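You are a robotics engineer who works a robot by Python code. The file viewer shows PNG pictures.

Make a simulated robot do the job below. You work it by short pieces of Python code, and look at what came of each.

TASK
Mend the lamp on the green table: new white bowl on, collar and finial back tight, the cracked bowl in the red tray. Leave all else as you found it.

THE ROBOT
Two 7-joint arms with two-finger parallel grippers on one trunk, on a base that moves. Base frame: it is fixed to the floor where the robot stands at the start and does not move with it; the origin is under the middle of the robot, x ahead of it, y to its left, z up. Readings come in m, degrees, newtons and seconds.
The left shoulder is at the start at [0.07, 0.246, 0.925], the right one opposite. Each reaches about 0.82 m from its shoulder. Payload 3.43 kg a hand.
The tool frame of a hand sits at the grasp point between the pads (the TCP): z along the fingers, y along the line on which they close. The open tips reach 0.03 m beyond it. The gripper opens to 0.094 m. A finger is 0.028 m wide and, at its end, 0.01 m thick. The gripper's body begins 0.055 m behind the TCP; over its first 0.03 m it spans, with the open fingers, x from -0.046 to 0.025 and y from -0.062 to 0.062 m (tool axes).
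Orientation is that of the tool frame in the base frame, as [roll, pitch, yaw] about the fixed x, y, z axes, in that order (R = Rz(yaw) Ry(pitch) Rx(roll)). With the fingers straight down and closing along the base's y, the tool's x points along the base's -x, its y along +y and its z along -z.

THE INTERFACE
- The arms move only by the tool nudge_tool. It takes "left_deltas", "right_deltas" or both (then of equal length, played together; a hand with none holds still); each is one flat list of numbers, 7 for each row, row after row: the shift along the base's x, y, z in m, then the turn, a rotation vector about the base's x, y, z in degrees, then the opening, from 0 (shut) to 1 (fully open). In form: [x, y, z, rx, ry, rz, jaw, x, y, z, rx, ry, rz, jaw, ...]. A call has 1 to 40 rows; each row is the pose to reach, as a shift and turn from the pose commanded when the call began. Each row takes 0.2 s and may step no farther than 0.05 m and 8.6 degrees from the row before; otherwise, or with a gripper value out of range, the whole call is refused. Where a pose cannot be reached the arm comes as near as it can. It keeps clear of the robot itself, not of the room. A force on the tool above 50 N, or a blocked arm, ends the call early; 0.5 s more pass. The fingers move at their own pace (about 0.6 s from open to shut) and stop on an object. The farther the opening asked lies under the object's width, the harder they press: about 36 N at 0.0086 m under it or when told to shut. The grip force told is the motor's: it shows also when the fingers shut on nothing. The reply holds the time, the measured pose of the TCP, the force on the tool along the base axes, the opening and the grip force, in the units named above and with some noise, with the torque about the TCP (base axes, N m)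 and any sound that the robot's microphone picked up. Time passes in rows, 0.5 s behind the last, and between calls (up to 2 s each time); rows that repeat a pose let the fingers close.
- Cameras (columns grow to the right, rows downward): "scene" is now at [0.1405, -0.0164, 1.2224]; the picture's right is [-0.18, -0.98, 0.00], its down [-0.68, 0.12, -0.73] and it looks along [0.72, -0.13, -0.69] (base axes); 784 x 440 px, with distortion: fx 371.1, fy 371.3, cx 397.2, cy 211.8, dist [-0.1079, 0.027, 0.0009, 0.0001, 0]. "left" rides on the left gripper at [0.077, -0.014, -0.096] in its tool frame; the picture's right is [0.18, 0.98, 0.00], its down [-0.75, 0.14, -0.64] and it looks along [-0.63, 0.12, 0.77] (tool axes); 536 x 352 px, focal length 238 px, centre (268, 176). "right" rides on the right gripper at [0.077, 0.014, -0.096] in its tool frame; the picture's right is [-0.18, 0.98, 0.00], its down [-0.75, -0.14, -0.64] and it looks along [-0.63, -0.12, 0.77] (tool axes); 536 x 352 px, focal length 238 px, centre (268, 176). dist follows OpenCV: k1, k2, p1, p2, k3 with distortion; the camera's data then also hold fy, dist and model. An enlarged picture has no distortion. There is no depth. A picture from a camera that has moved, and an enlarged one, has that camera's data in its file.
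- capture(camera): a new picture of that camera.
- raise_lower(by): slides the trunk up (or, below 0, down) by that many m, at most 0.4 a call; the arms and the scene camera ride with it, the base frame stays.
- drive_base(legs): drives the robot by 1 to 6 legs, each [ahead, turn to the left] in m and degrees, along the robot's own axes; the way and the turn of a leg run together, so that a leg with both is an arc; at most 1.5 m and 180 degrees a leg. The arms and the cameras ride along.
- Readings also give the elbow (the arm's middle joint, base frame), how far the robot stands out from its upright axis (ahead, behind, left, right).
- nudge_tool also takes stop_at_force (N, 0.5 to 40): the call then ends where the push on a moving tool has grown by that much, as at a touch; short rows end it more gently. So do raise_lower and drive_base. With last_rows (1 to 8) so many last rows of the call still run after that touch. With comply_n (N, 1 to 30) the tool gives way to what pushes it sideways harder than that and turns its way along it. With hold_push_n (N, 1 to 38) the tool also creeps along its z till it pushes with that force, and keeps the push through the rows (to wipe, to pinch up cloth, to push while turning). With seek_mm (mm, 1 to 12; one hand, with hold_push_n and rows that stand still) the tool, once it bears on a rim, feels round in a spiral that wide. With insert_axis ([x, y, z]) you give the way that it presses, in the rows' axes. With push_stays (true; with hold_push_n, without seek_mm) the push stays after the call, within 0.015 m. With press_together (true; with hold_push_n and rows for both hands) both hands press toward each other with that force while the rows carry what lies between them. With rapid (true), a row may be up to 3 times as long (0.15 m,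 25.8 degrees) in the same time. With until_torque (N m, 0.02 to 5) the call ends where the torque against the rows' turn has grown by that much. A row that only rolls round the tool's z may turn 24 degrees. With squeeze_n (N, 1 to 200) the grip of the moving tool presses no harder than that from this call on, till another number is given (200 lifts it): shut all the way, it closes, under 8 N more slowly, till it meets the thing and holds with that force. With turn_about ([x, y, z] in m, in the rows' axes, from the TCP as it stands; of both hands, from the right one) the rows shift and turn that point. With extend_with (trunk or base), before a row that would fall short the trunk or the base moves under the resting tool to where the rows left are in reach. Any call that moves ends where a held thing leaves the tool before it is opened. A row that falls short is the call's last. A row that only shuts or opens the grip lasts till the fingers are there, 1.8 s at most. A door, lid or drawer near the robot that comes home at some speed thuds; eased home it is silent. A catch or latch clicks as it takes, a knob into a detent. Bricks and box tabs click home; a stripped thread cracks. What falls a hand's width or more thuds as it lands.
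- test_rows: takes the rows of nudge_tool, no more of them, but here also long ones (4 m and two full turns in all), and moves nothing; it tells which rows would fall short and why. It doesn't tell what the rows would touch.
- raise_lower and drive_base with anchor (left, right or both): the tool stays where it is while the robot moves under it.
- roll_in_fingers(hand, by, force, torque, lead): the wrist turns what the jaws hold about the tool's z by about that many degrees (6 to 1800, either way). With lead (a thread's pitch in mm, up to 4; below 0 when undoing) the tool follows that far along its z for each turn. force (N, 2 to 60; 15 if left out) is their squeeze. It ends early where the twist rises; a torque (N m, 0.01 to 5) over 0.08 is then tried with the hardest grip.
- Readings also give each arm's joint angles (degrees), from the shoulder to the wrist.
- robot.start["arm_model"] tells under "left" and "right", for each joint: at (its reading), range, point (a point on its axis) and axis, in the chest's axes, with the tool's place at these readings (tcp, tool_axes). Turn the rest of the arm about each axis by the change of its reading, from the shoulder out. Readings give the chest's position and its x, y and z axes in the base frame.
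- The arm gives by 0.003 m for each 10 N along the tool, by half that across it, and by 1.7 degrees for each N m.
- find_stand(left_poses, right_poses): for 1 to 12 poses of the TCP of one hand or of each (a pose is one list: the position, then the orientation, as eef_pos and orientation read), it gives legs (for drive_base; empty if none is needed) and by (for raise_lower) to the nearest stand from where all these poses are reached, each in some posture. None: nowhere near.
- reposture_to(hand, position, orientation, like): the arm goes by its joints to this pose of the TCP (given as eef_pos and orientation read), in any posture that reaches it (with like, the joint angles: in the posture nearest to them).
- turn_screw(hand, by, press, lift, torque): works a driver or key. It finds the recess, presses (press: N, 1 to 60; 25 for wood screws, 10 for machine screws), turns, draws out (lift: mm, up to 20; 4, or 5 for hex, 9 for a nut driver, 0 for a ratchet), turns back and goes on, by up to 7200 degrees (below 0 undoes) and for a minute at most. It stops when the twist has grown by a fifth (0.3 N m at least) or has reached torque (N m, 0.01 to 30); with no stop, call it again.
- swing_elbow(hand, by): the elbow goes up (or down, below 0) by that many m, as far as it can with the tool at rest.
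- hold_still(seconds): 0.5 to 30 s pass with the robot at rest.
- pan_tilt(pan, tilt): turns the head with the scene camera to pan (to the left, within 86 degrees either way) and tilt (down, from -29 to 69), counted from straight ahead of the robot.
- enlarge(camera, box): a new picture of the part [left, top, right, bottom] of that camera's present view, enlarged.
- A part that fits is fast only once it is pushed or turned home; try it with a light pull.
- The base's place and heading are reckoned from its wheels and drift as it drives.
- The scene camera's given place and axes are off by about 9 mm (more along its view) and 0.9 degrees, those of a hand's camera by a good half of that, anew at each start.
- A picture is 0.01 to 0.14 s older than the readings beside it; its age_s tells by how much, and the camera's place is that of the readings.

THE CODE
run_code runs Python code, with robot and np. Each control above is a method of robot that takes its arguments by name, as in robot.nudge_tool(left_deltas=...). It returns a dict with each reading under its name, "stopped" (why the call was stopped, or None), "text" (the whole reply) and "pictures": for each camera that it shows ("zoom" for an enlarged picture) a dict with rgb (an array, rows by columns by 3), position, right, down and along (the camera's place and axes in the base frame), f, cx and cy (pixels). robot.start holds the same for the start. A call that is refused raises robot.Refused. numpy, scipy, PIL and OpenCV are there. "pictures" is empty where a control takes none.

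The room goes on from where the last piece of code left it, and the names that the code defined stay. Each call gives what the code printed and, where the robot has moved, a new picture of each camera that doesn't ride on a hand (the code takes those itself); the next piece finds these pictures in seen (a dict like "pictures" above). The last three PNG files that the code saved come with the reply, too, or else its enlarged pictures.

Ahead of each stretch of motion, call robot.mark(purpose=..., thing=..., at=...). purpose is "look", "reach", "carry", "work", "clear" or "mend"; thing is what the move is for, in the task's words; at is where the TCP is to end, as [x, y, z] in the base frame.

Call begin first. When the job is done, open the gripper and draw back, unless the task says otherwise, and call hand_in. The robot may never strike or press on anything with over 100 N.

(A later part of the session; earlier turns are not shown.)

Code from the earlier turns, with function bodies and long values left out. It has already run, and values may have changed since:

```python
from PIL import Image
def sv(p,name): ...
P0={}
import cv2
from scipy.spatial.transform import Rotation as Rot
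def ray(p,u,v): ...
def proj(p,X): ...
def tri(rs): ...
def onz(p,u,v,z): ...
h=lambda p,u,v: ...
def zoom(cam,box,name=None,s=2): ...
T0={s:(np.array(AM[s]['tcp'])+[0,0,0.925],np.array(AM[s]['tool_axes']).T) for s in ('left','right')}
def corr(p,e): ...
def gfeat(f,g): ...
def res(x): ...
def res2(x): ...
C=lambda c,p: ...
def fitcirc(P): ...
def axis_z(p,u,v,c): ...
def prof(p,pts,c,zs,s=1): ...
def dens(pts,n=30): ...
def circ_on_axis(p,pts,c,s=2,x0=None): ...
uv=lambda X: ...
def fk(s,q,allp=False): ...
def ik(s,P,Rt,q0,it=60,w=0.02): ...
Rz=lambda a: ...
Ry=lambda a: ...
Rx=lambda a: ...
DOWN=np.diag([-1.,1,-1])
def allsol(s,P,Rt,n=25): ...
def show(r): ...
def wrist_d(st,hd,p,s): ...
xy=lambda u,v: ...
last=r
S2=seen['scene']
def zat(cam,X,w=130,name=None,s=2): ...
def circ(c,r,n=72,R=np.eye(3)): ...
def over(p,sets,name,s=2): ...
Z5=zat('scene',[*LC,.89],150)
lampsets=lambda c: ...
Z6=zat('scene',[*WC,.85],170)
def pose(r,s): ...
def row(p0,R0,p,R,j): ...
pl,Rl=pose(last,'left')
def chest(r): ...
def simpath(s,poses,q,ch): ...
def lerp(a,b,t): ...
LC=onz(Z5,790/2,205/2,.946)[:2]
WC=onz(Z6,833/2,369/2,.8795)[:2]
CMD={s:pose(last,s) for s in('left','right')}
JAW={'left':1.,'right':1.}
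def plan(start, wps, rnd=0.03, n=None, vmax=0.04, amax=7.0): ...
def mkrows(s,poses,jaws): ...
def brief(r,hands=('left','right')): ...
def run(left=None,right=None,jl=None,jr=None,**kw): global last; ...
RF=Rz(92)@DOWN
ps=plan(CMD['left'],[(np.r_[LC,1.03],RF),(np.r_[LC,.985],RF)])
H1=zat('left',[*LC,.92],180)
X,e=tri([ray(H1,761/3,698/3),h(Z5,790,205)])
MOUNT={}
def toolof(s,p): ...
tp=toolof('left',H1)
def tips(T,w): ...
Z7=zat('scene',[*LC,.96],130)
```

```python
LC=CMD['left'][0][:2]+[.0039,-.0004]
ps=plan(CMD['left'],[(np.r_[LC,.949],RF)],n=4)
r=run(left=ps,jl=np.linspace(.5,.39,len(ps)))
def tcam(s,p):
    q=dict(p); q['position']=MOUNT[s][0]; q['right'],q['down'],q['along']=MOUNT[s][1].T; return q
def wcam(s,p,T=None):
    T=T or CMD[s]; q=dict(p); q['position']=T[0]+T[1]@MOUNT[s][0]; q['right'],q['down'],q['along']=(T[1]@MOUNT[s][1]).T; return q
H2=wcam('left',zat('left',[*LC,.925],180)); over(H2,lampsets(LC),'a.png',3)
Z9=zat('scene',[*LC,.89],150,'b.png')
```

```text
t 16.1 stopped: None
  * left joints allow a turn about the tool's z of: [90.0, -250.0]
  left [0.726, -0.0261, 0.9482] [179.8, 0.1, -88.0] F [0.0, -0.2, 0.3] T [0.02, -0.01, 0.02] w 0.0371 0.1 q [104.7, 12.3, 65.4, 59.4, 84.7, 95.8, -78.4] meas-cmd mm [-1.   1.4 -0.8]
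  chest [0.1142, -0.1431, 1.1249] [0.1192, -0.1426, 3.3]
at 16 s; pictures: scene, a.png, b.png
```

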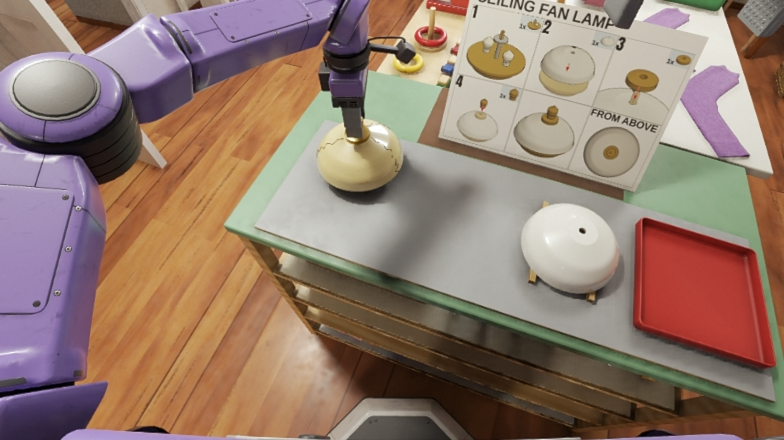

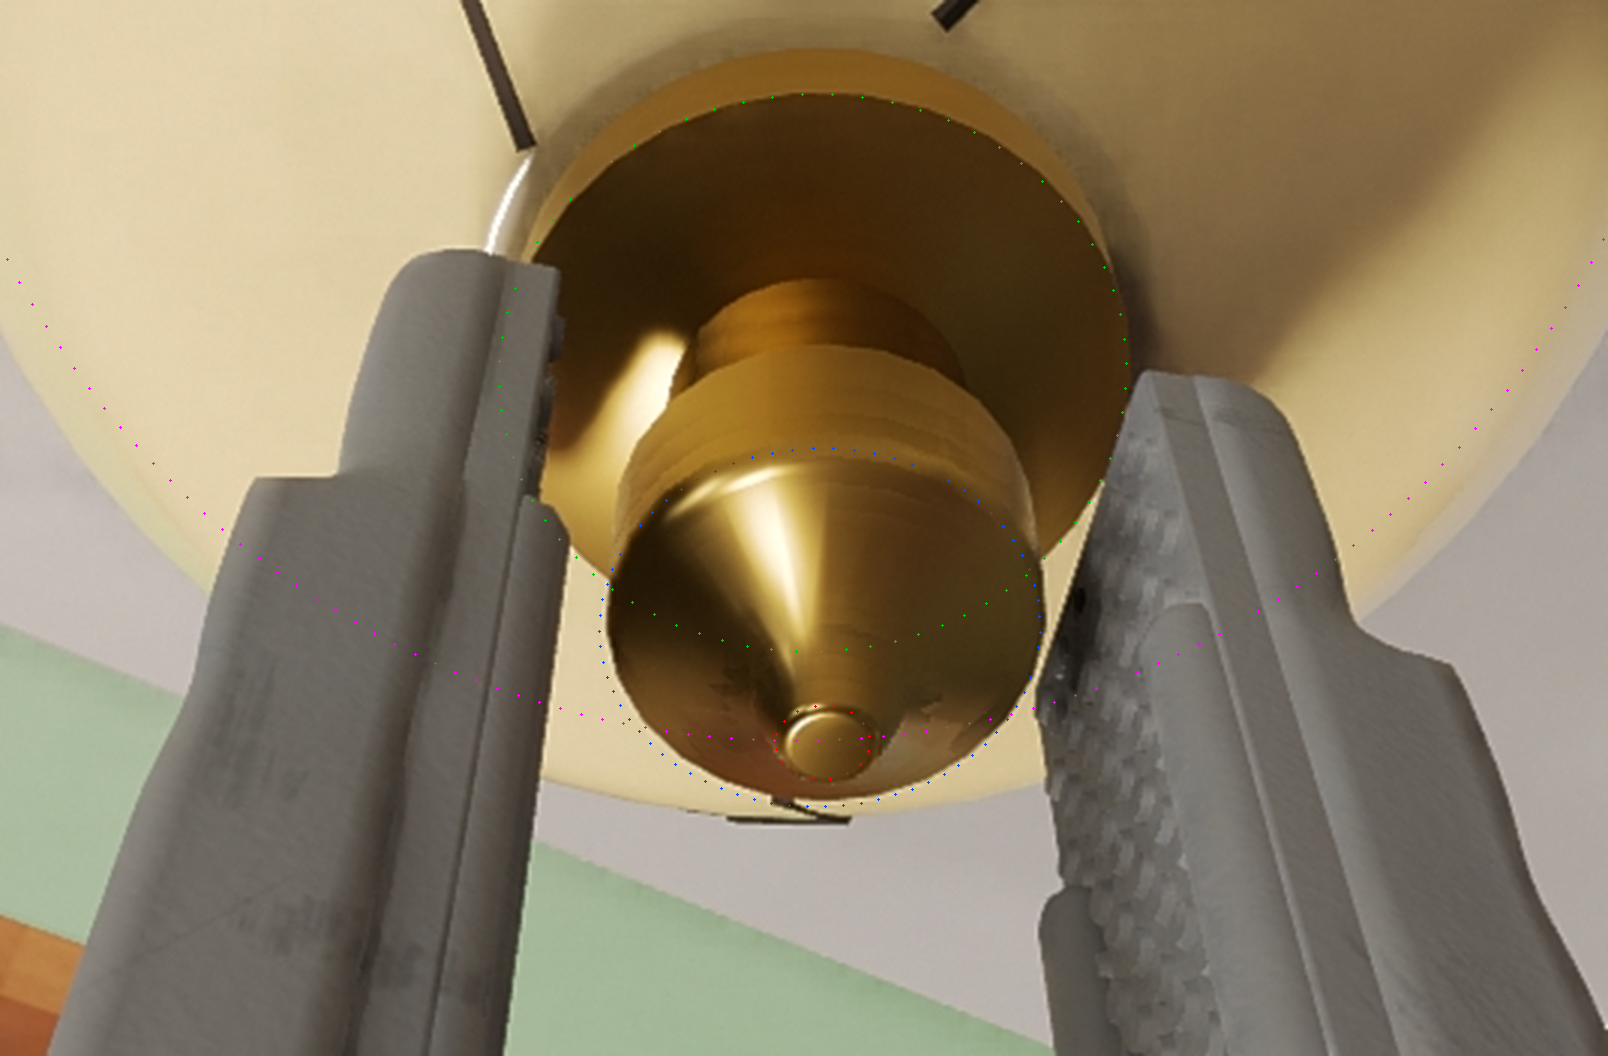

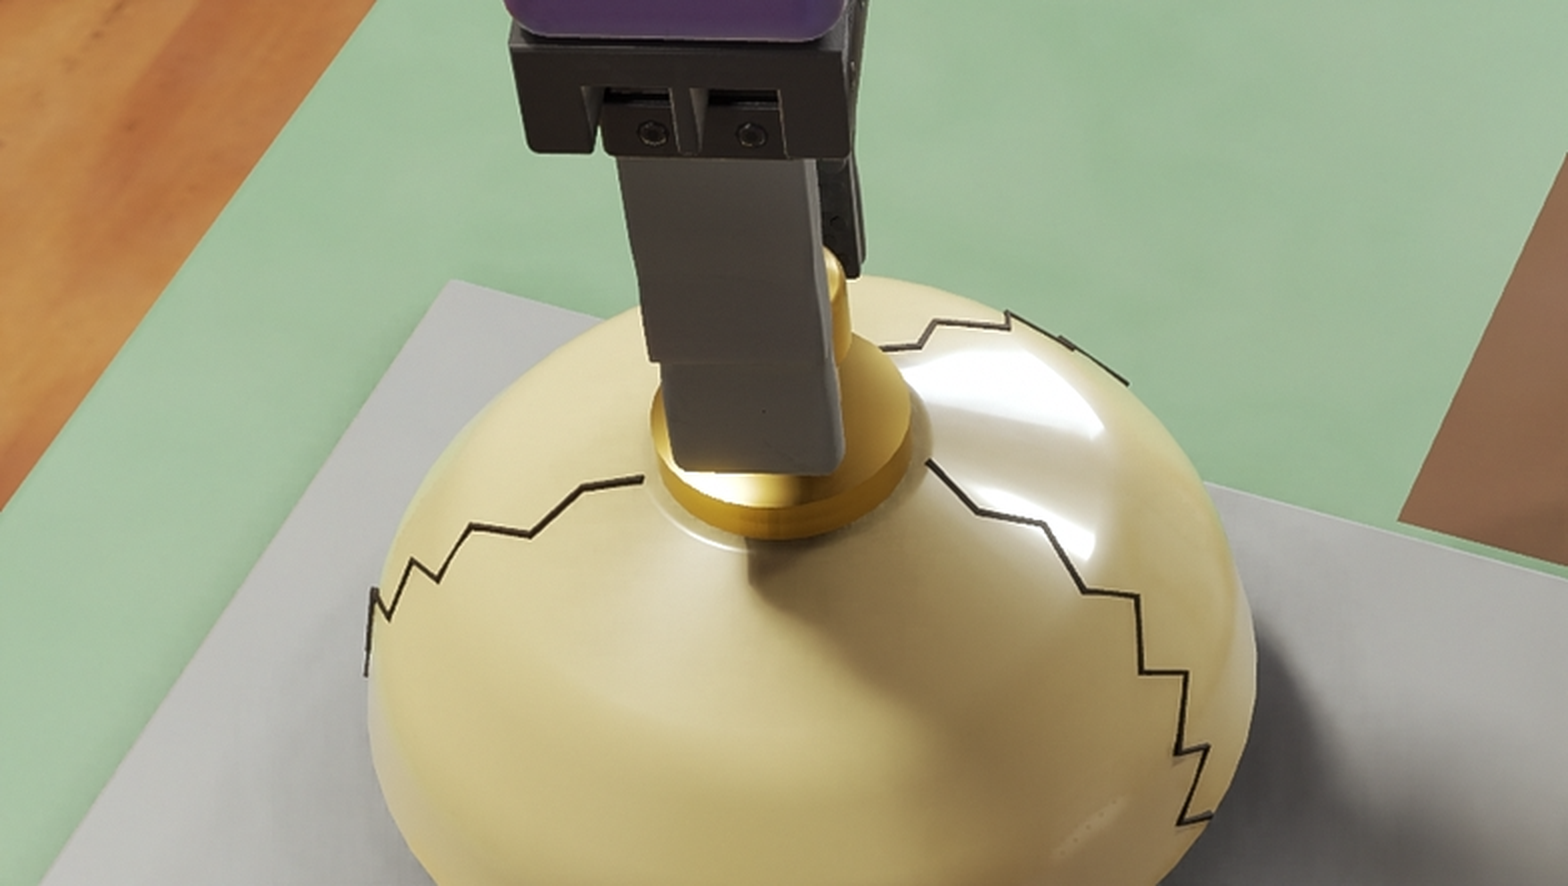

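```python
robot.mark(purpose='work',thing='finial',at=[float(LC[0]),float(LC[1]),0.951])
r=robot.roll_in_fingers(hand='left',by=-360,force=20,lead=-1.5); last=r; brief(r,('left',))
H3=zat('left',[*LC,.925],180); over(H3,lampsets(LC),'a.png',3); print(toolof('left',H3)[0])
Z9=zat('scene',[*LC,.89],150,'b.png')
```

```text
t 30.7 stopped: None
  * fingers rolled: -360.0
  * strokes: 3
  left [0.7267, -0.0287, 0.9488] [180.0, -0.1, 92.0] F [0.8, -0.2, 0.0] T [0.03, 0.01, -0.02] w 0.0417 0.1 q [102.2, 13.5, 70.4, 59.8, 78.6, 98.5, 101.7] meas-cmd mm [-0.3 -1.2 -0.2]
  chest [0.1143, -0.1435, 1.1249] [0.1192, -0.1426, 3.3]
[ 0.7258 -0.0276  0.9499]
at 31 s; pictures: scene, a.png, b.png
```

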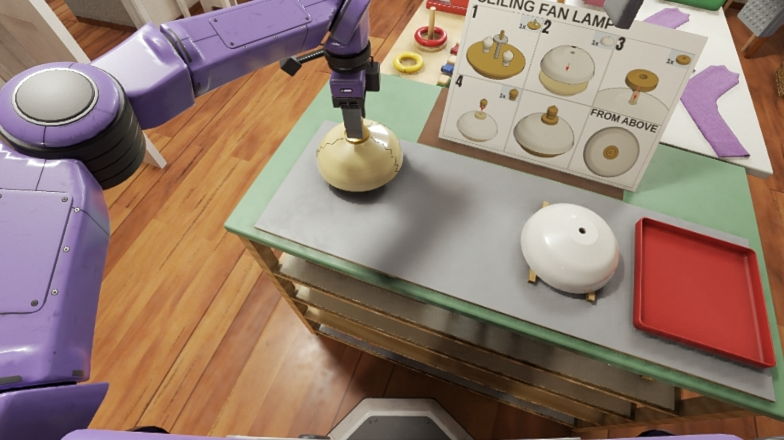

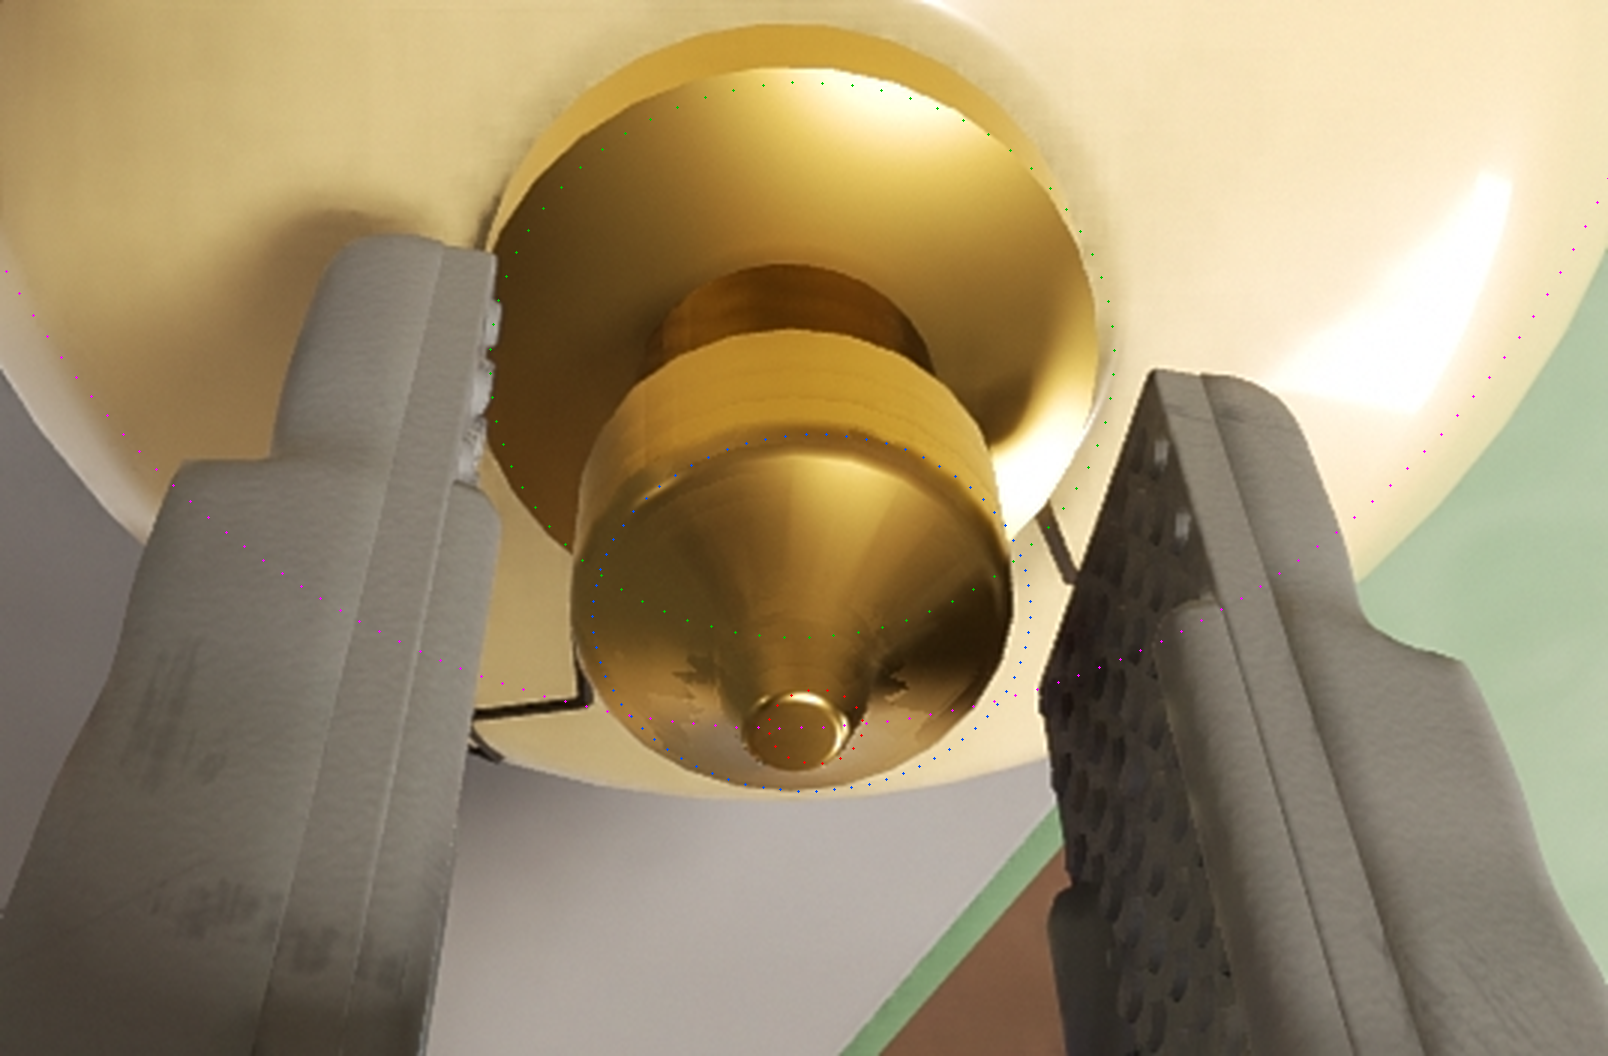

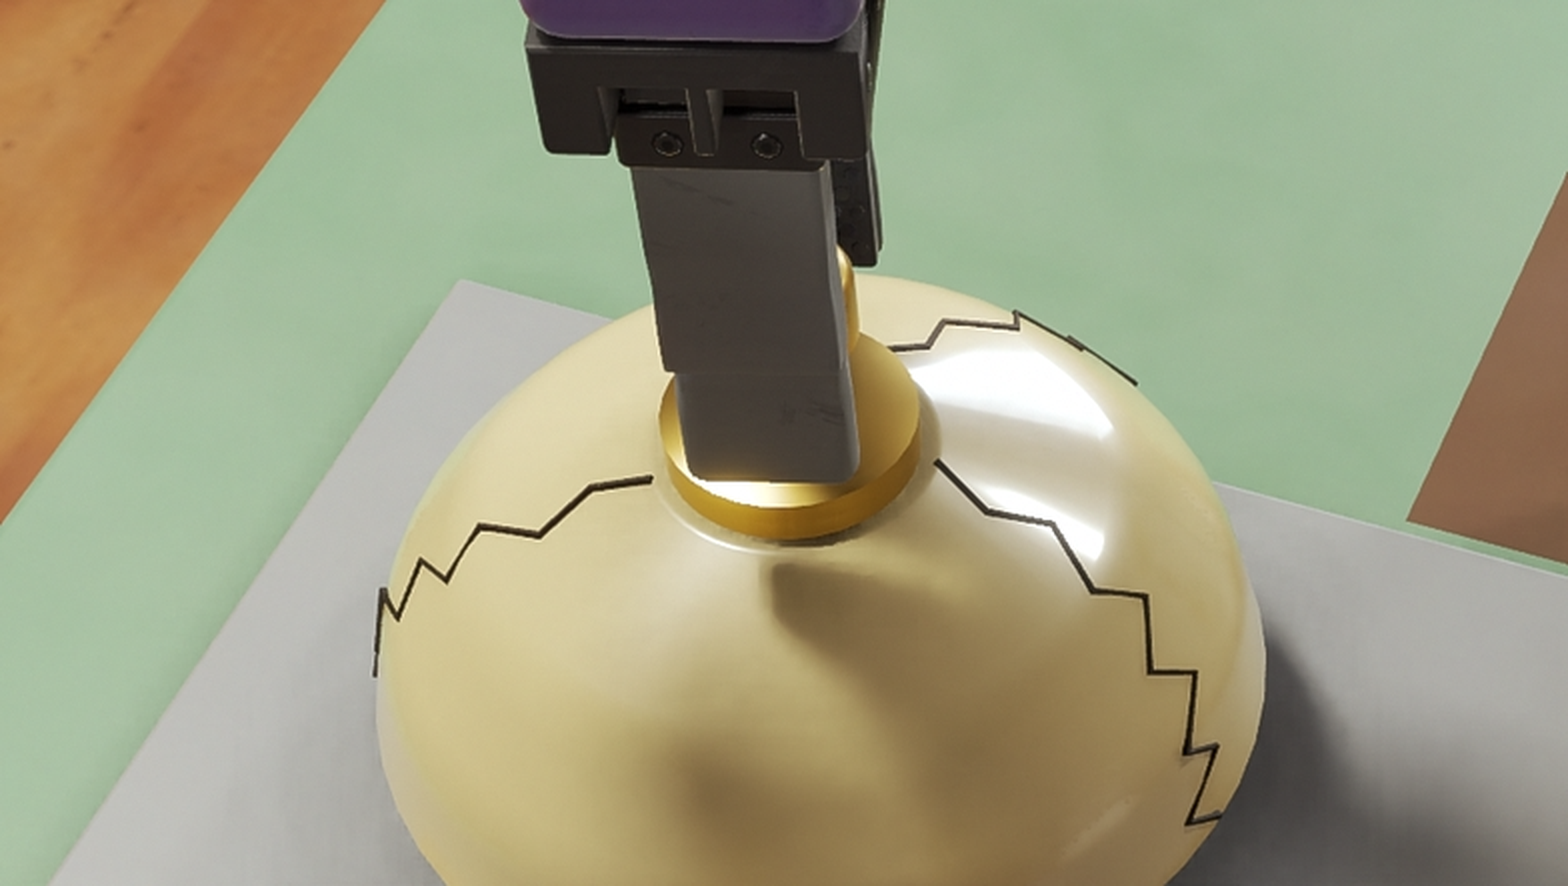

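```python
r=robot.roll_in_fingers(hand='left',by=-1800,force=20,lead=-1.5); last=r; brief(r,('left',))
H3=zat('left',[*LC,.925],180); over(H3,lampsets(LC),'a.png',3); print(toolof('left',H3)[0])
Z9=zat('scene',[*LC,.91],130,'b.png')
```

```text
t 79.3 stopped: it has come off its thread and is still held
  * fingers rolled: -1130.0
  * strokes: 7
  * stopped: it has come off its thread and is still held
  left [0.7242, -0.0268, 0.9603] [179.9, 0.1, 141.2] F [0.2, -0.7, -0.1] T [0.0, -0.01, -0.01] w 0.0266 17.6 q [101.8, 14.1, 73.5, 60.0, 75.2, 101.5, 149.9] meas-cmd mm [-2.8  0.7 11.3]
  chest [0.1142, -0.1431, 1.1249] [0.1192, -0.1426, 3.3]
[ 0.725  -0.0265  0.959 ]
at 79 s; pictures: scene, a.png, b.png
```

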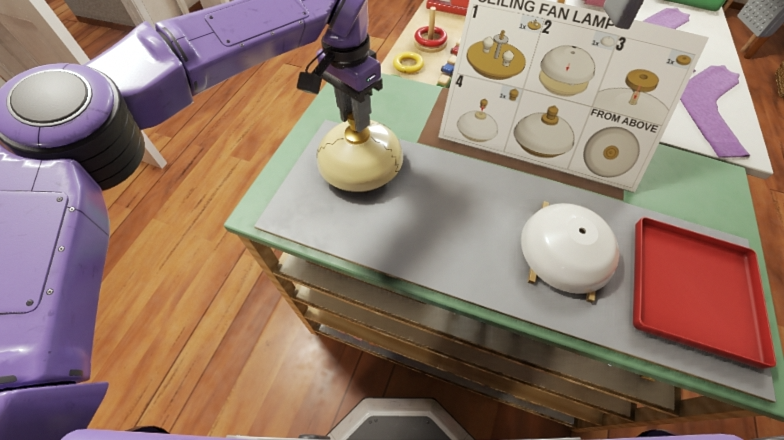

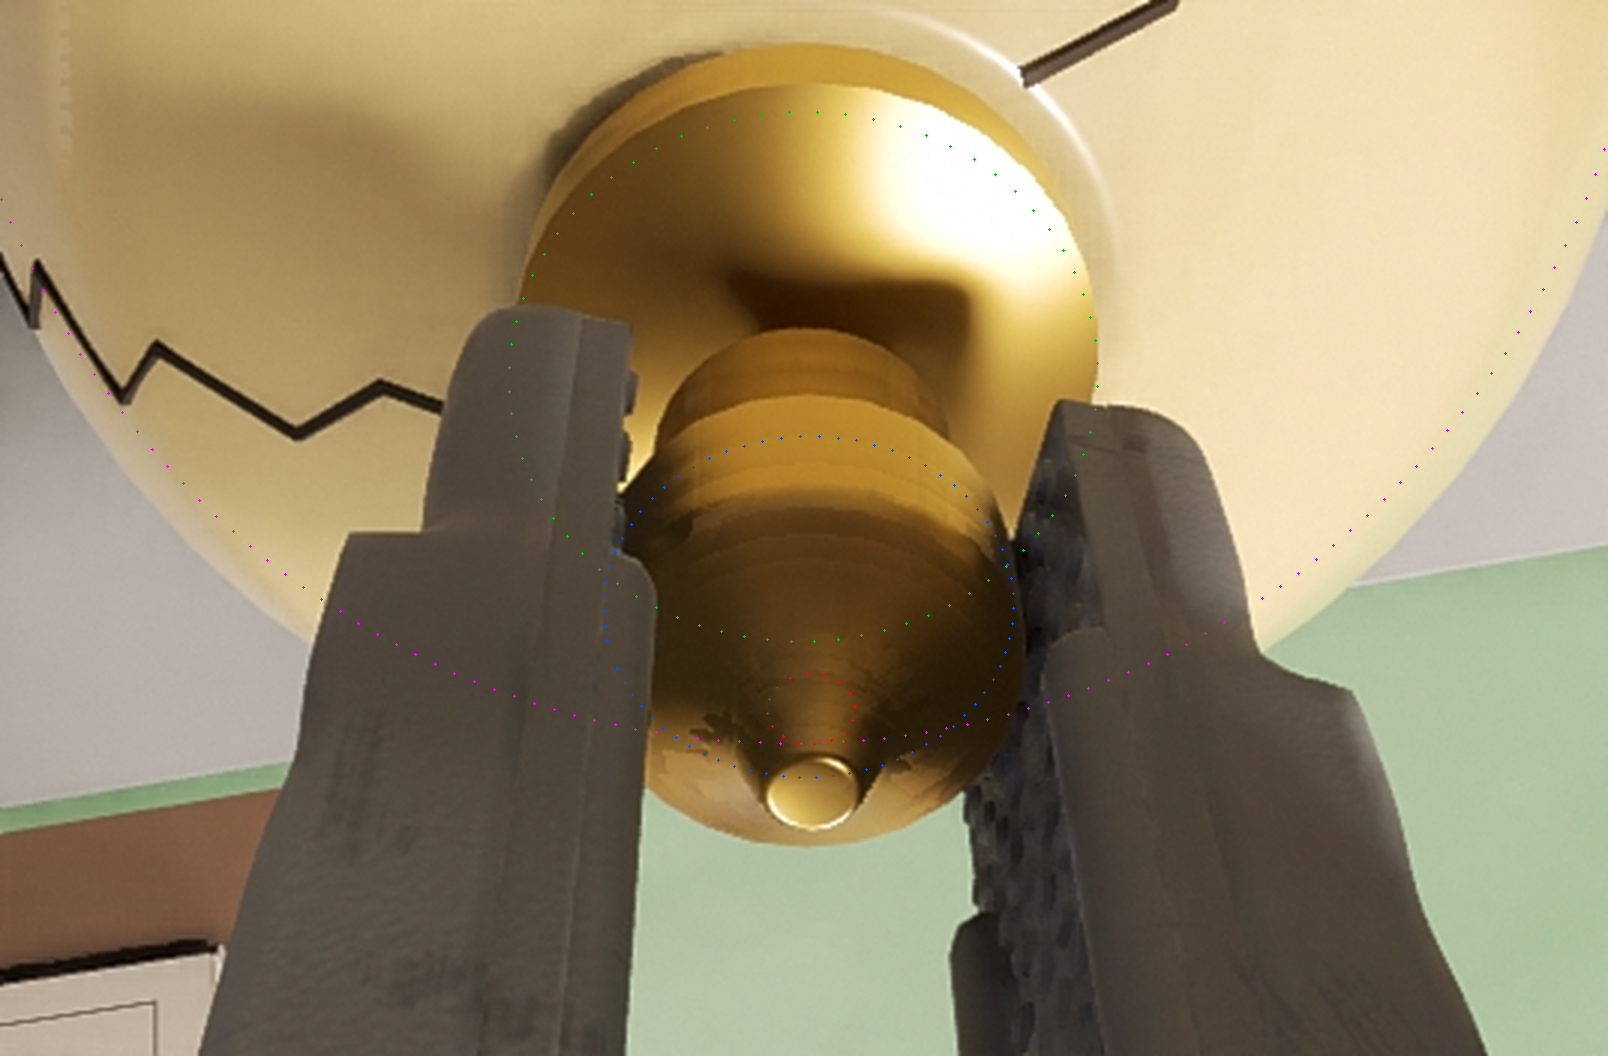

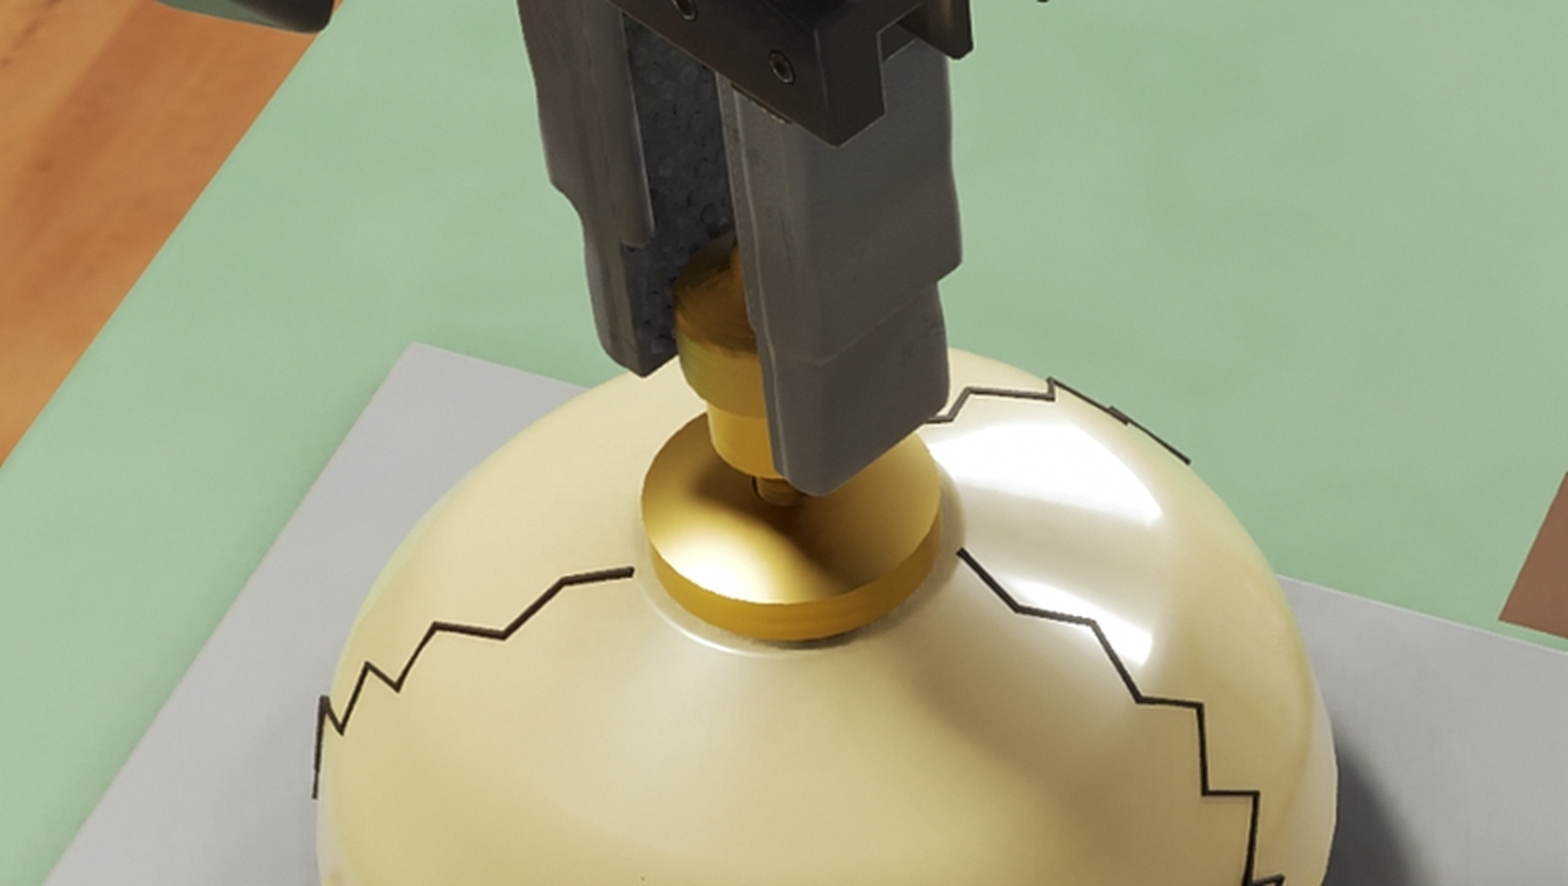

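```python
CMD['left']=(np.array([.7250,-.0267,.9596]),Rz(321.2)@DOWN); JAW['left']=.235
tc=tcam('left',H3); o,d=ray(tc,812/3,793/3); print('finial top in tool',o+d*(-o[0]/d[0]))
FP=xy(.58,.05); CP=xy(.60,-.025); RS=Rz(290)@DOWN
ps=plan(CMD['left'],[(CMD['left'][0]+[0,0,.035],CMD['left'][1]),(np.r_[FP,.96],RS),(np.r_[FP,.857],RS)],rnd=.02,vmax=.03); print(len(ps))
print(robot.test_rows(left_deltas=mkrows('left',ps,.235))['text'])
robot.mark(purpose='carry',thing='finial',at=[float(FP[0]),float(FP[1]),0.85])
r=run(left=ps)
if not r['stopped']:
    r=run(left=[(np.r_[FP,z],RS) for z in np.arange(.855,.8429,-.0015)],stop_at_force=2.5)
H4=zat('left',[*FP,.83],180,'a.png',3); print(toolof('left',H4)[0])
Z9=zat('scene',[*FP,.83],130,'b.png'); ZS1=zat('scene',[*LC,.91],130,'c.png')
```

```text
finial top in tool [ 0.     -0.0001  0.0018]
15
every row is in reach
t 82.7 stopped: None
  * left joints allow a turn about the tool's z of: [330.0, -80.0]
  left [0.5719, -0.1114, 0.858] [180.0, -0.1, 110.2] F [-0.1, 0.9, -0.2] T [0.0, -0.01, 0.01] w 0.0266 17.2 q [95.1, 18.5, 72.4, 96.1, 67.6, 87.6, 157.7] meas-cmd mm [ 0.2 -1.4  1. ]
  chest [0.1141, -0.1431, 1.1249] [0.1192, -0.1426, 3.3]
t 84.8 stopped: stopped in row 8 (left hand): the force on the tool changed by as much as was asked; the commanded pose now lies on the row's line, as far along as the tool got
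  * left joints allow a turn about the tool's z of: [330.0, -80.0]
  * stopped in row 8 (left hand): the force on the tool changed by as much as was asked; the commanded pose now lies on the row's line, as far along as the tool got
  left [0.5727, -0.1103, 0.8494] [-179.9, -0.1, 110.2] F [-0.1, -0.1, -0.1] T [0.01, 0.01, -0.03] w 0.0266 17.8 q [94.1, 18.4, 71.9, 95.6, 67.0, 86.7, 157.9] meas-cmd mm [0. 0. 0.]
  chest [0.1142, -0.1432, 1.1248] [0.1192, -0.1426, 3.3]
[ 0.5718 -0.1089  0.8484]
at 85 s; pictures: scene, a.png, b.png, c.png
```

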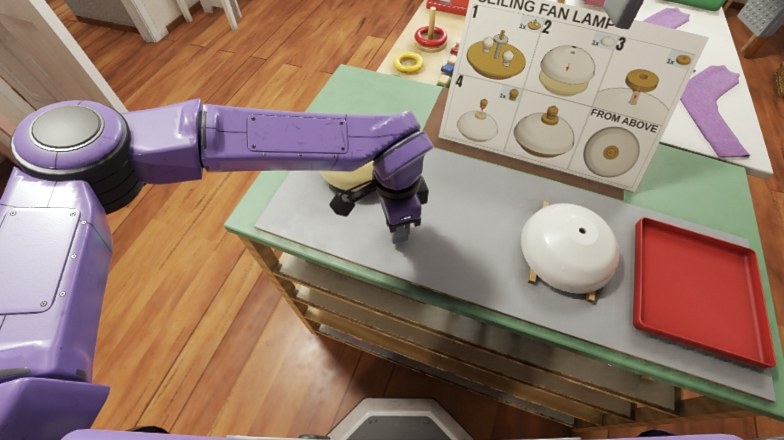

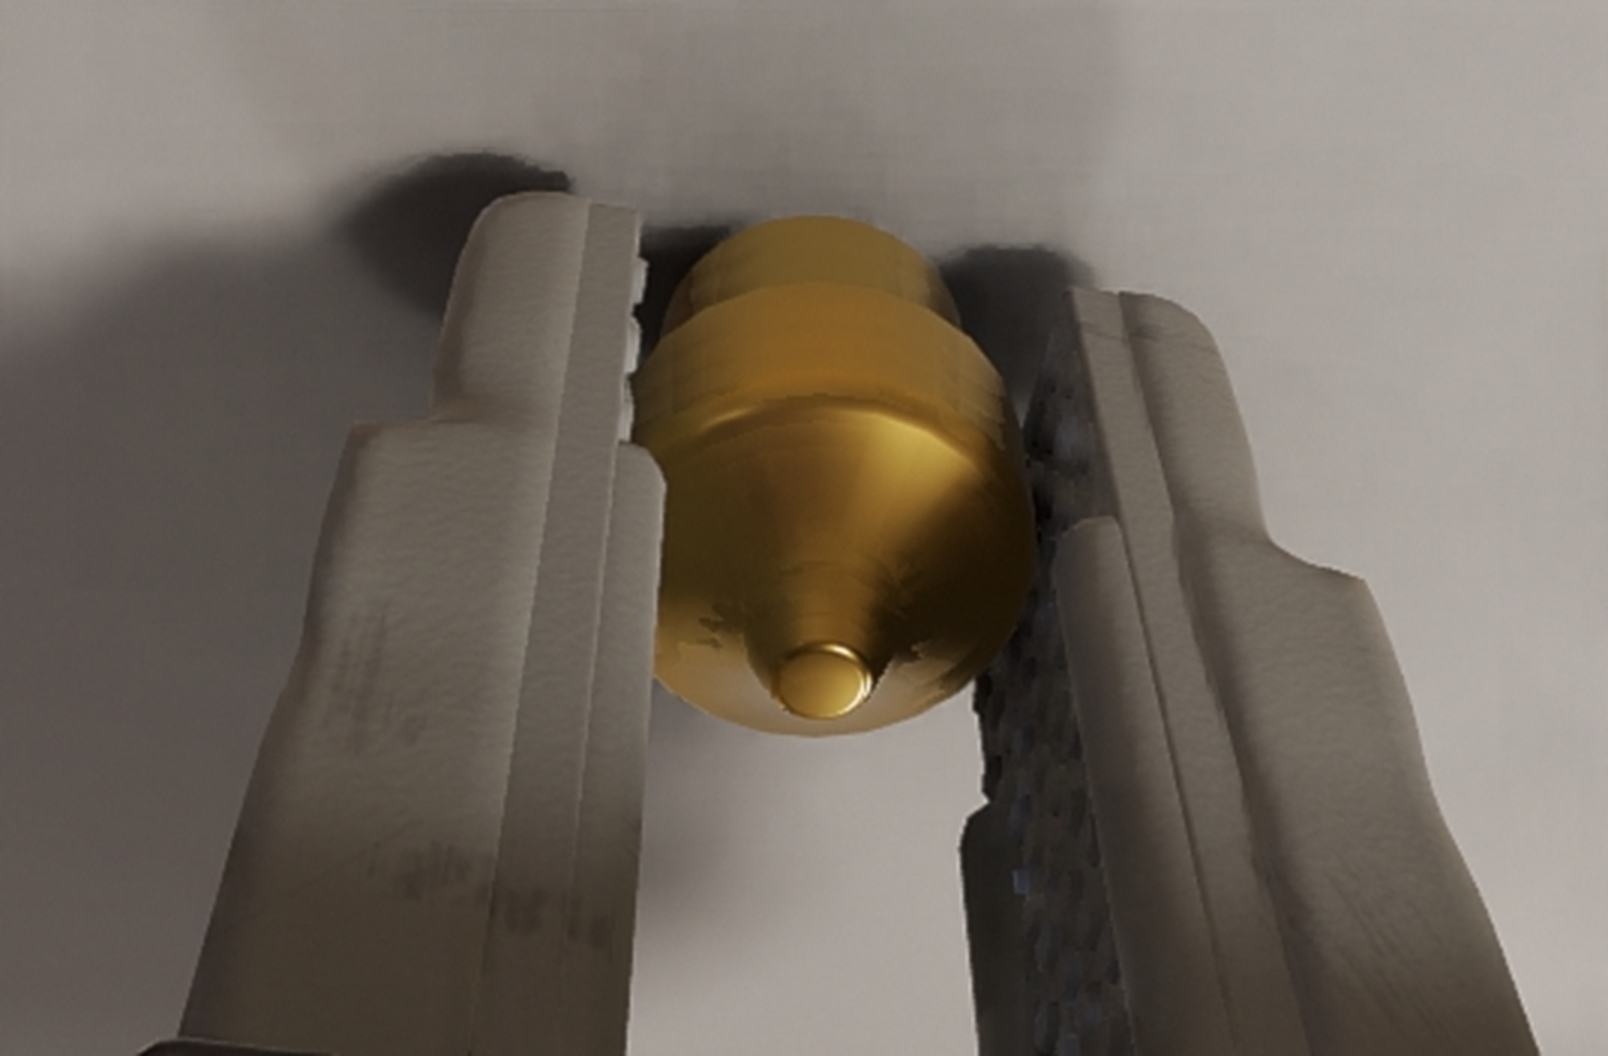

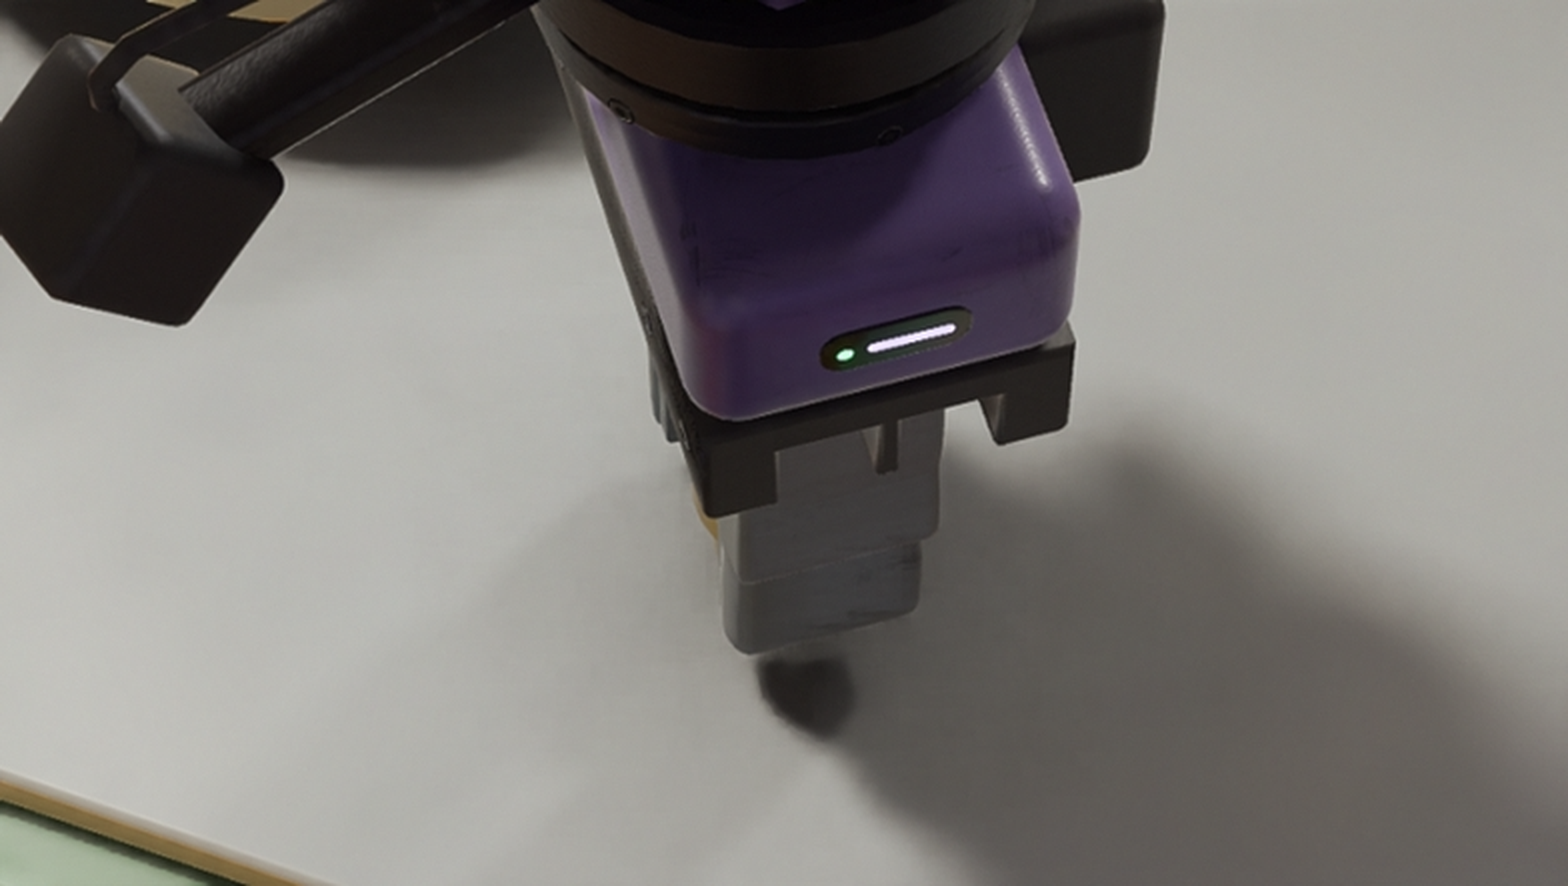

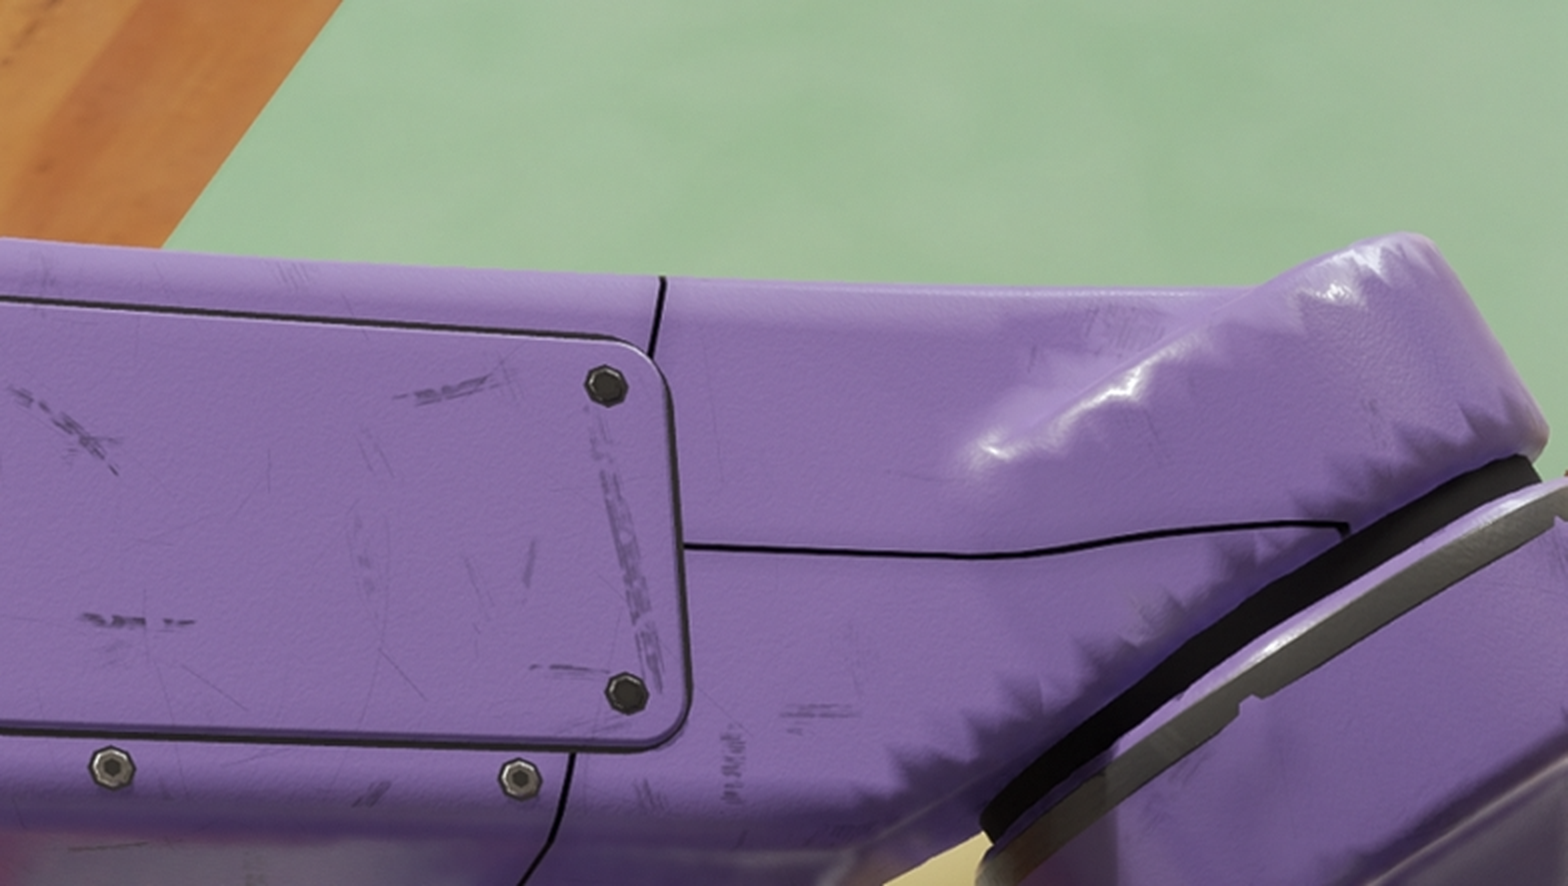

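```python
CMD['left']=(np.r_[FP+[.0003,0],.8489],RS); FPZ=.8489
LC=np.array([.7262,-.0268])
robot.mark(purpose='clear',thing='finial',at=[float(FP[0]),float(FP[1]),0.90])
r=run(left=[CMD['left']]*2,jl=[.33,.45])
robot.mark(purpose='reach',thing='collar',at=[float(LC[0]),float(LC[1]),0.93])
ps=plan(CMD['left'],[(np.r_[FP,.955],RS),(np.r_[LC,.99],RS),(np.r_[LC,.955],RS)],rnd=.025,vmax=.035)
r=run(left=ps,jl=np.linspace(.45,.64,len(ps)))
H5=wcam('left',zat('left',[*LC,.91],150)); over(H5,[circ([*LC,.9055],.023),circ([*LC,.921],.005,24)],'a.png',3); print(toolof('left',zat('left',[*LC,.91],150))[0])
Z9=zat('scene',[*FP,.83],130); over(Z9,[circ([*FP,.8466],.0028,16)],'b.png'); ZFIN=Z9
ZS1=zat('scene',[*LC,.91],130,'c.png')
```

```text
t 85.8 stopped: None
  * left joints allow a turn about the tool's z of: [330.0, -80.0]
  left [0.573, -0.1103, 0.8491] [180.0, -0.1, 110.2] F [-0.3, -0.1, -0.3] T [0.02, 0.02, 0.05] w 0.0427 0.1 q [94.0, 18.3, 71.9, 95.5, 67.0, 86.7, 157.9] meas-cmd mm [ 1.  -0.3  0.2]
  chest [0.1142, -0.1432, 1.1249] [0.1192, -0.1426, 3.3]
t 88.9 stopped: None
  * left joints allow a turn about the tool's z of: [290.0, -50.0]
  left [0.725, -0.0277, 0.9536] [179.9, -0.2, 110.1] F [0.0, 0.6, -0.8] T [-0.01, 0.02, 0.0] w 0.0585 0.0 q [101.9, 13.5, 72.0, 59.5, 76.7, 100.1, 119.2] meas-cmd mm [-1.2 -0.9 -1.4]
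  chest [0.1142, -0.1431, 1.1249] [0.1192, -0.1426, 3.3]
[ 0.725  -0.0281  0.954 ]
at 89 s; pictures: scene, a.png, b.png, c.png
```

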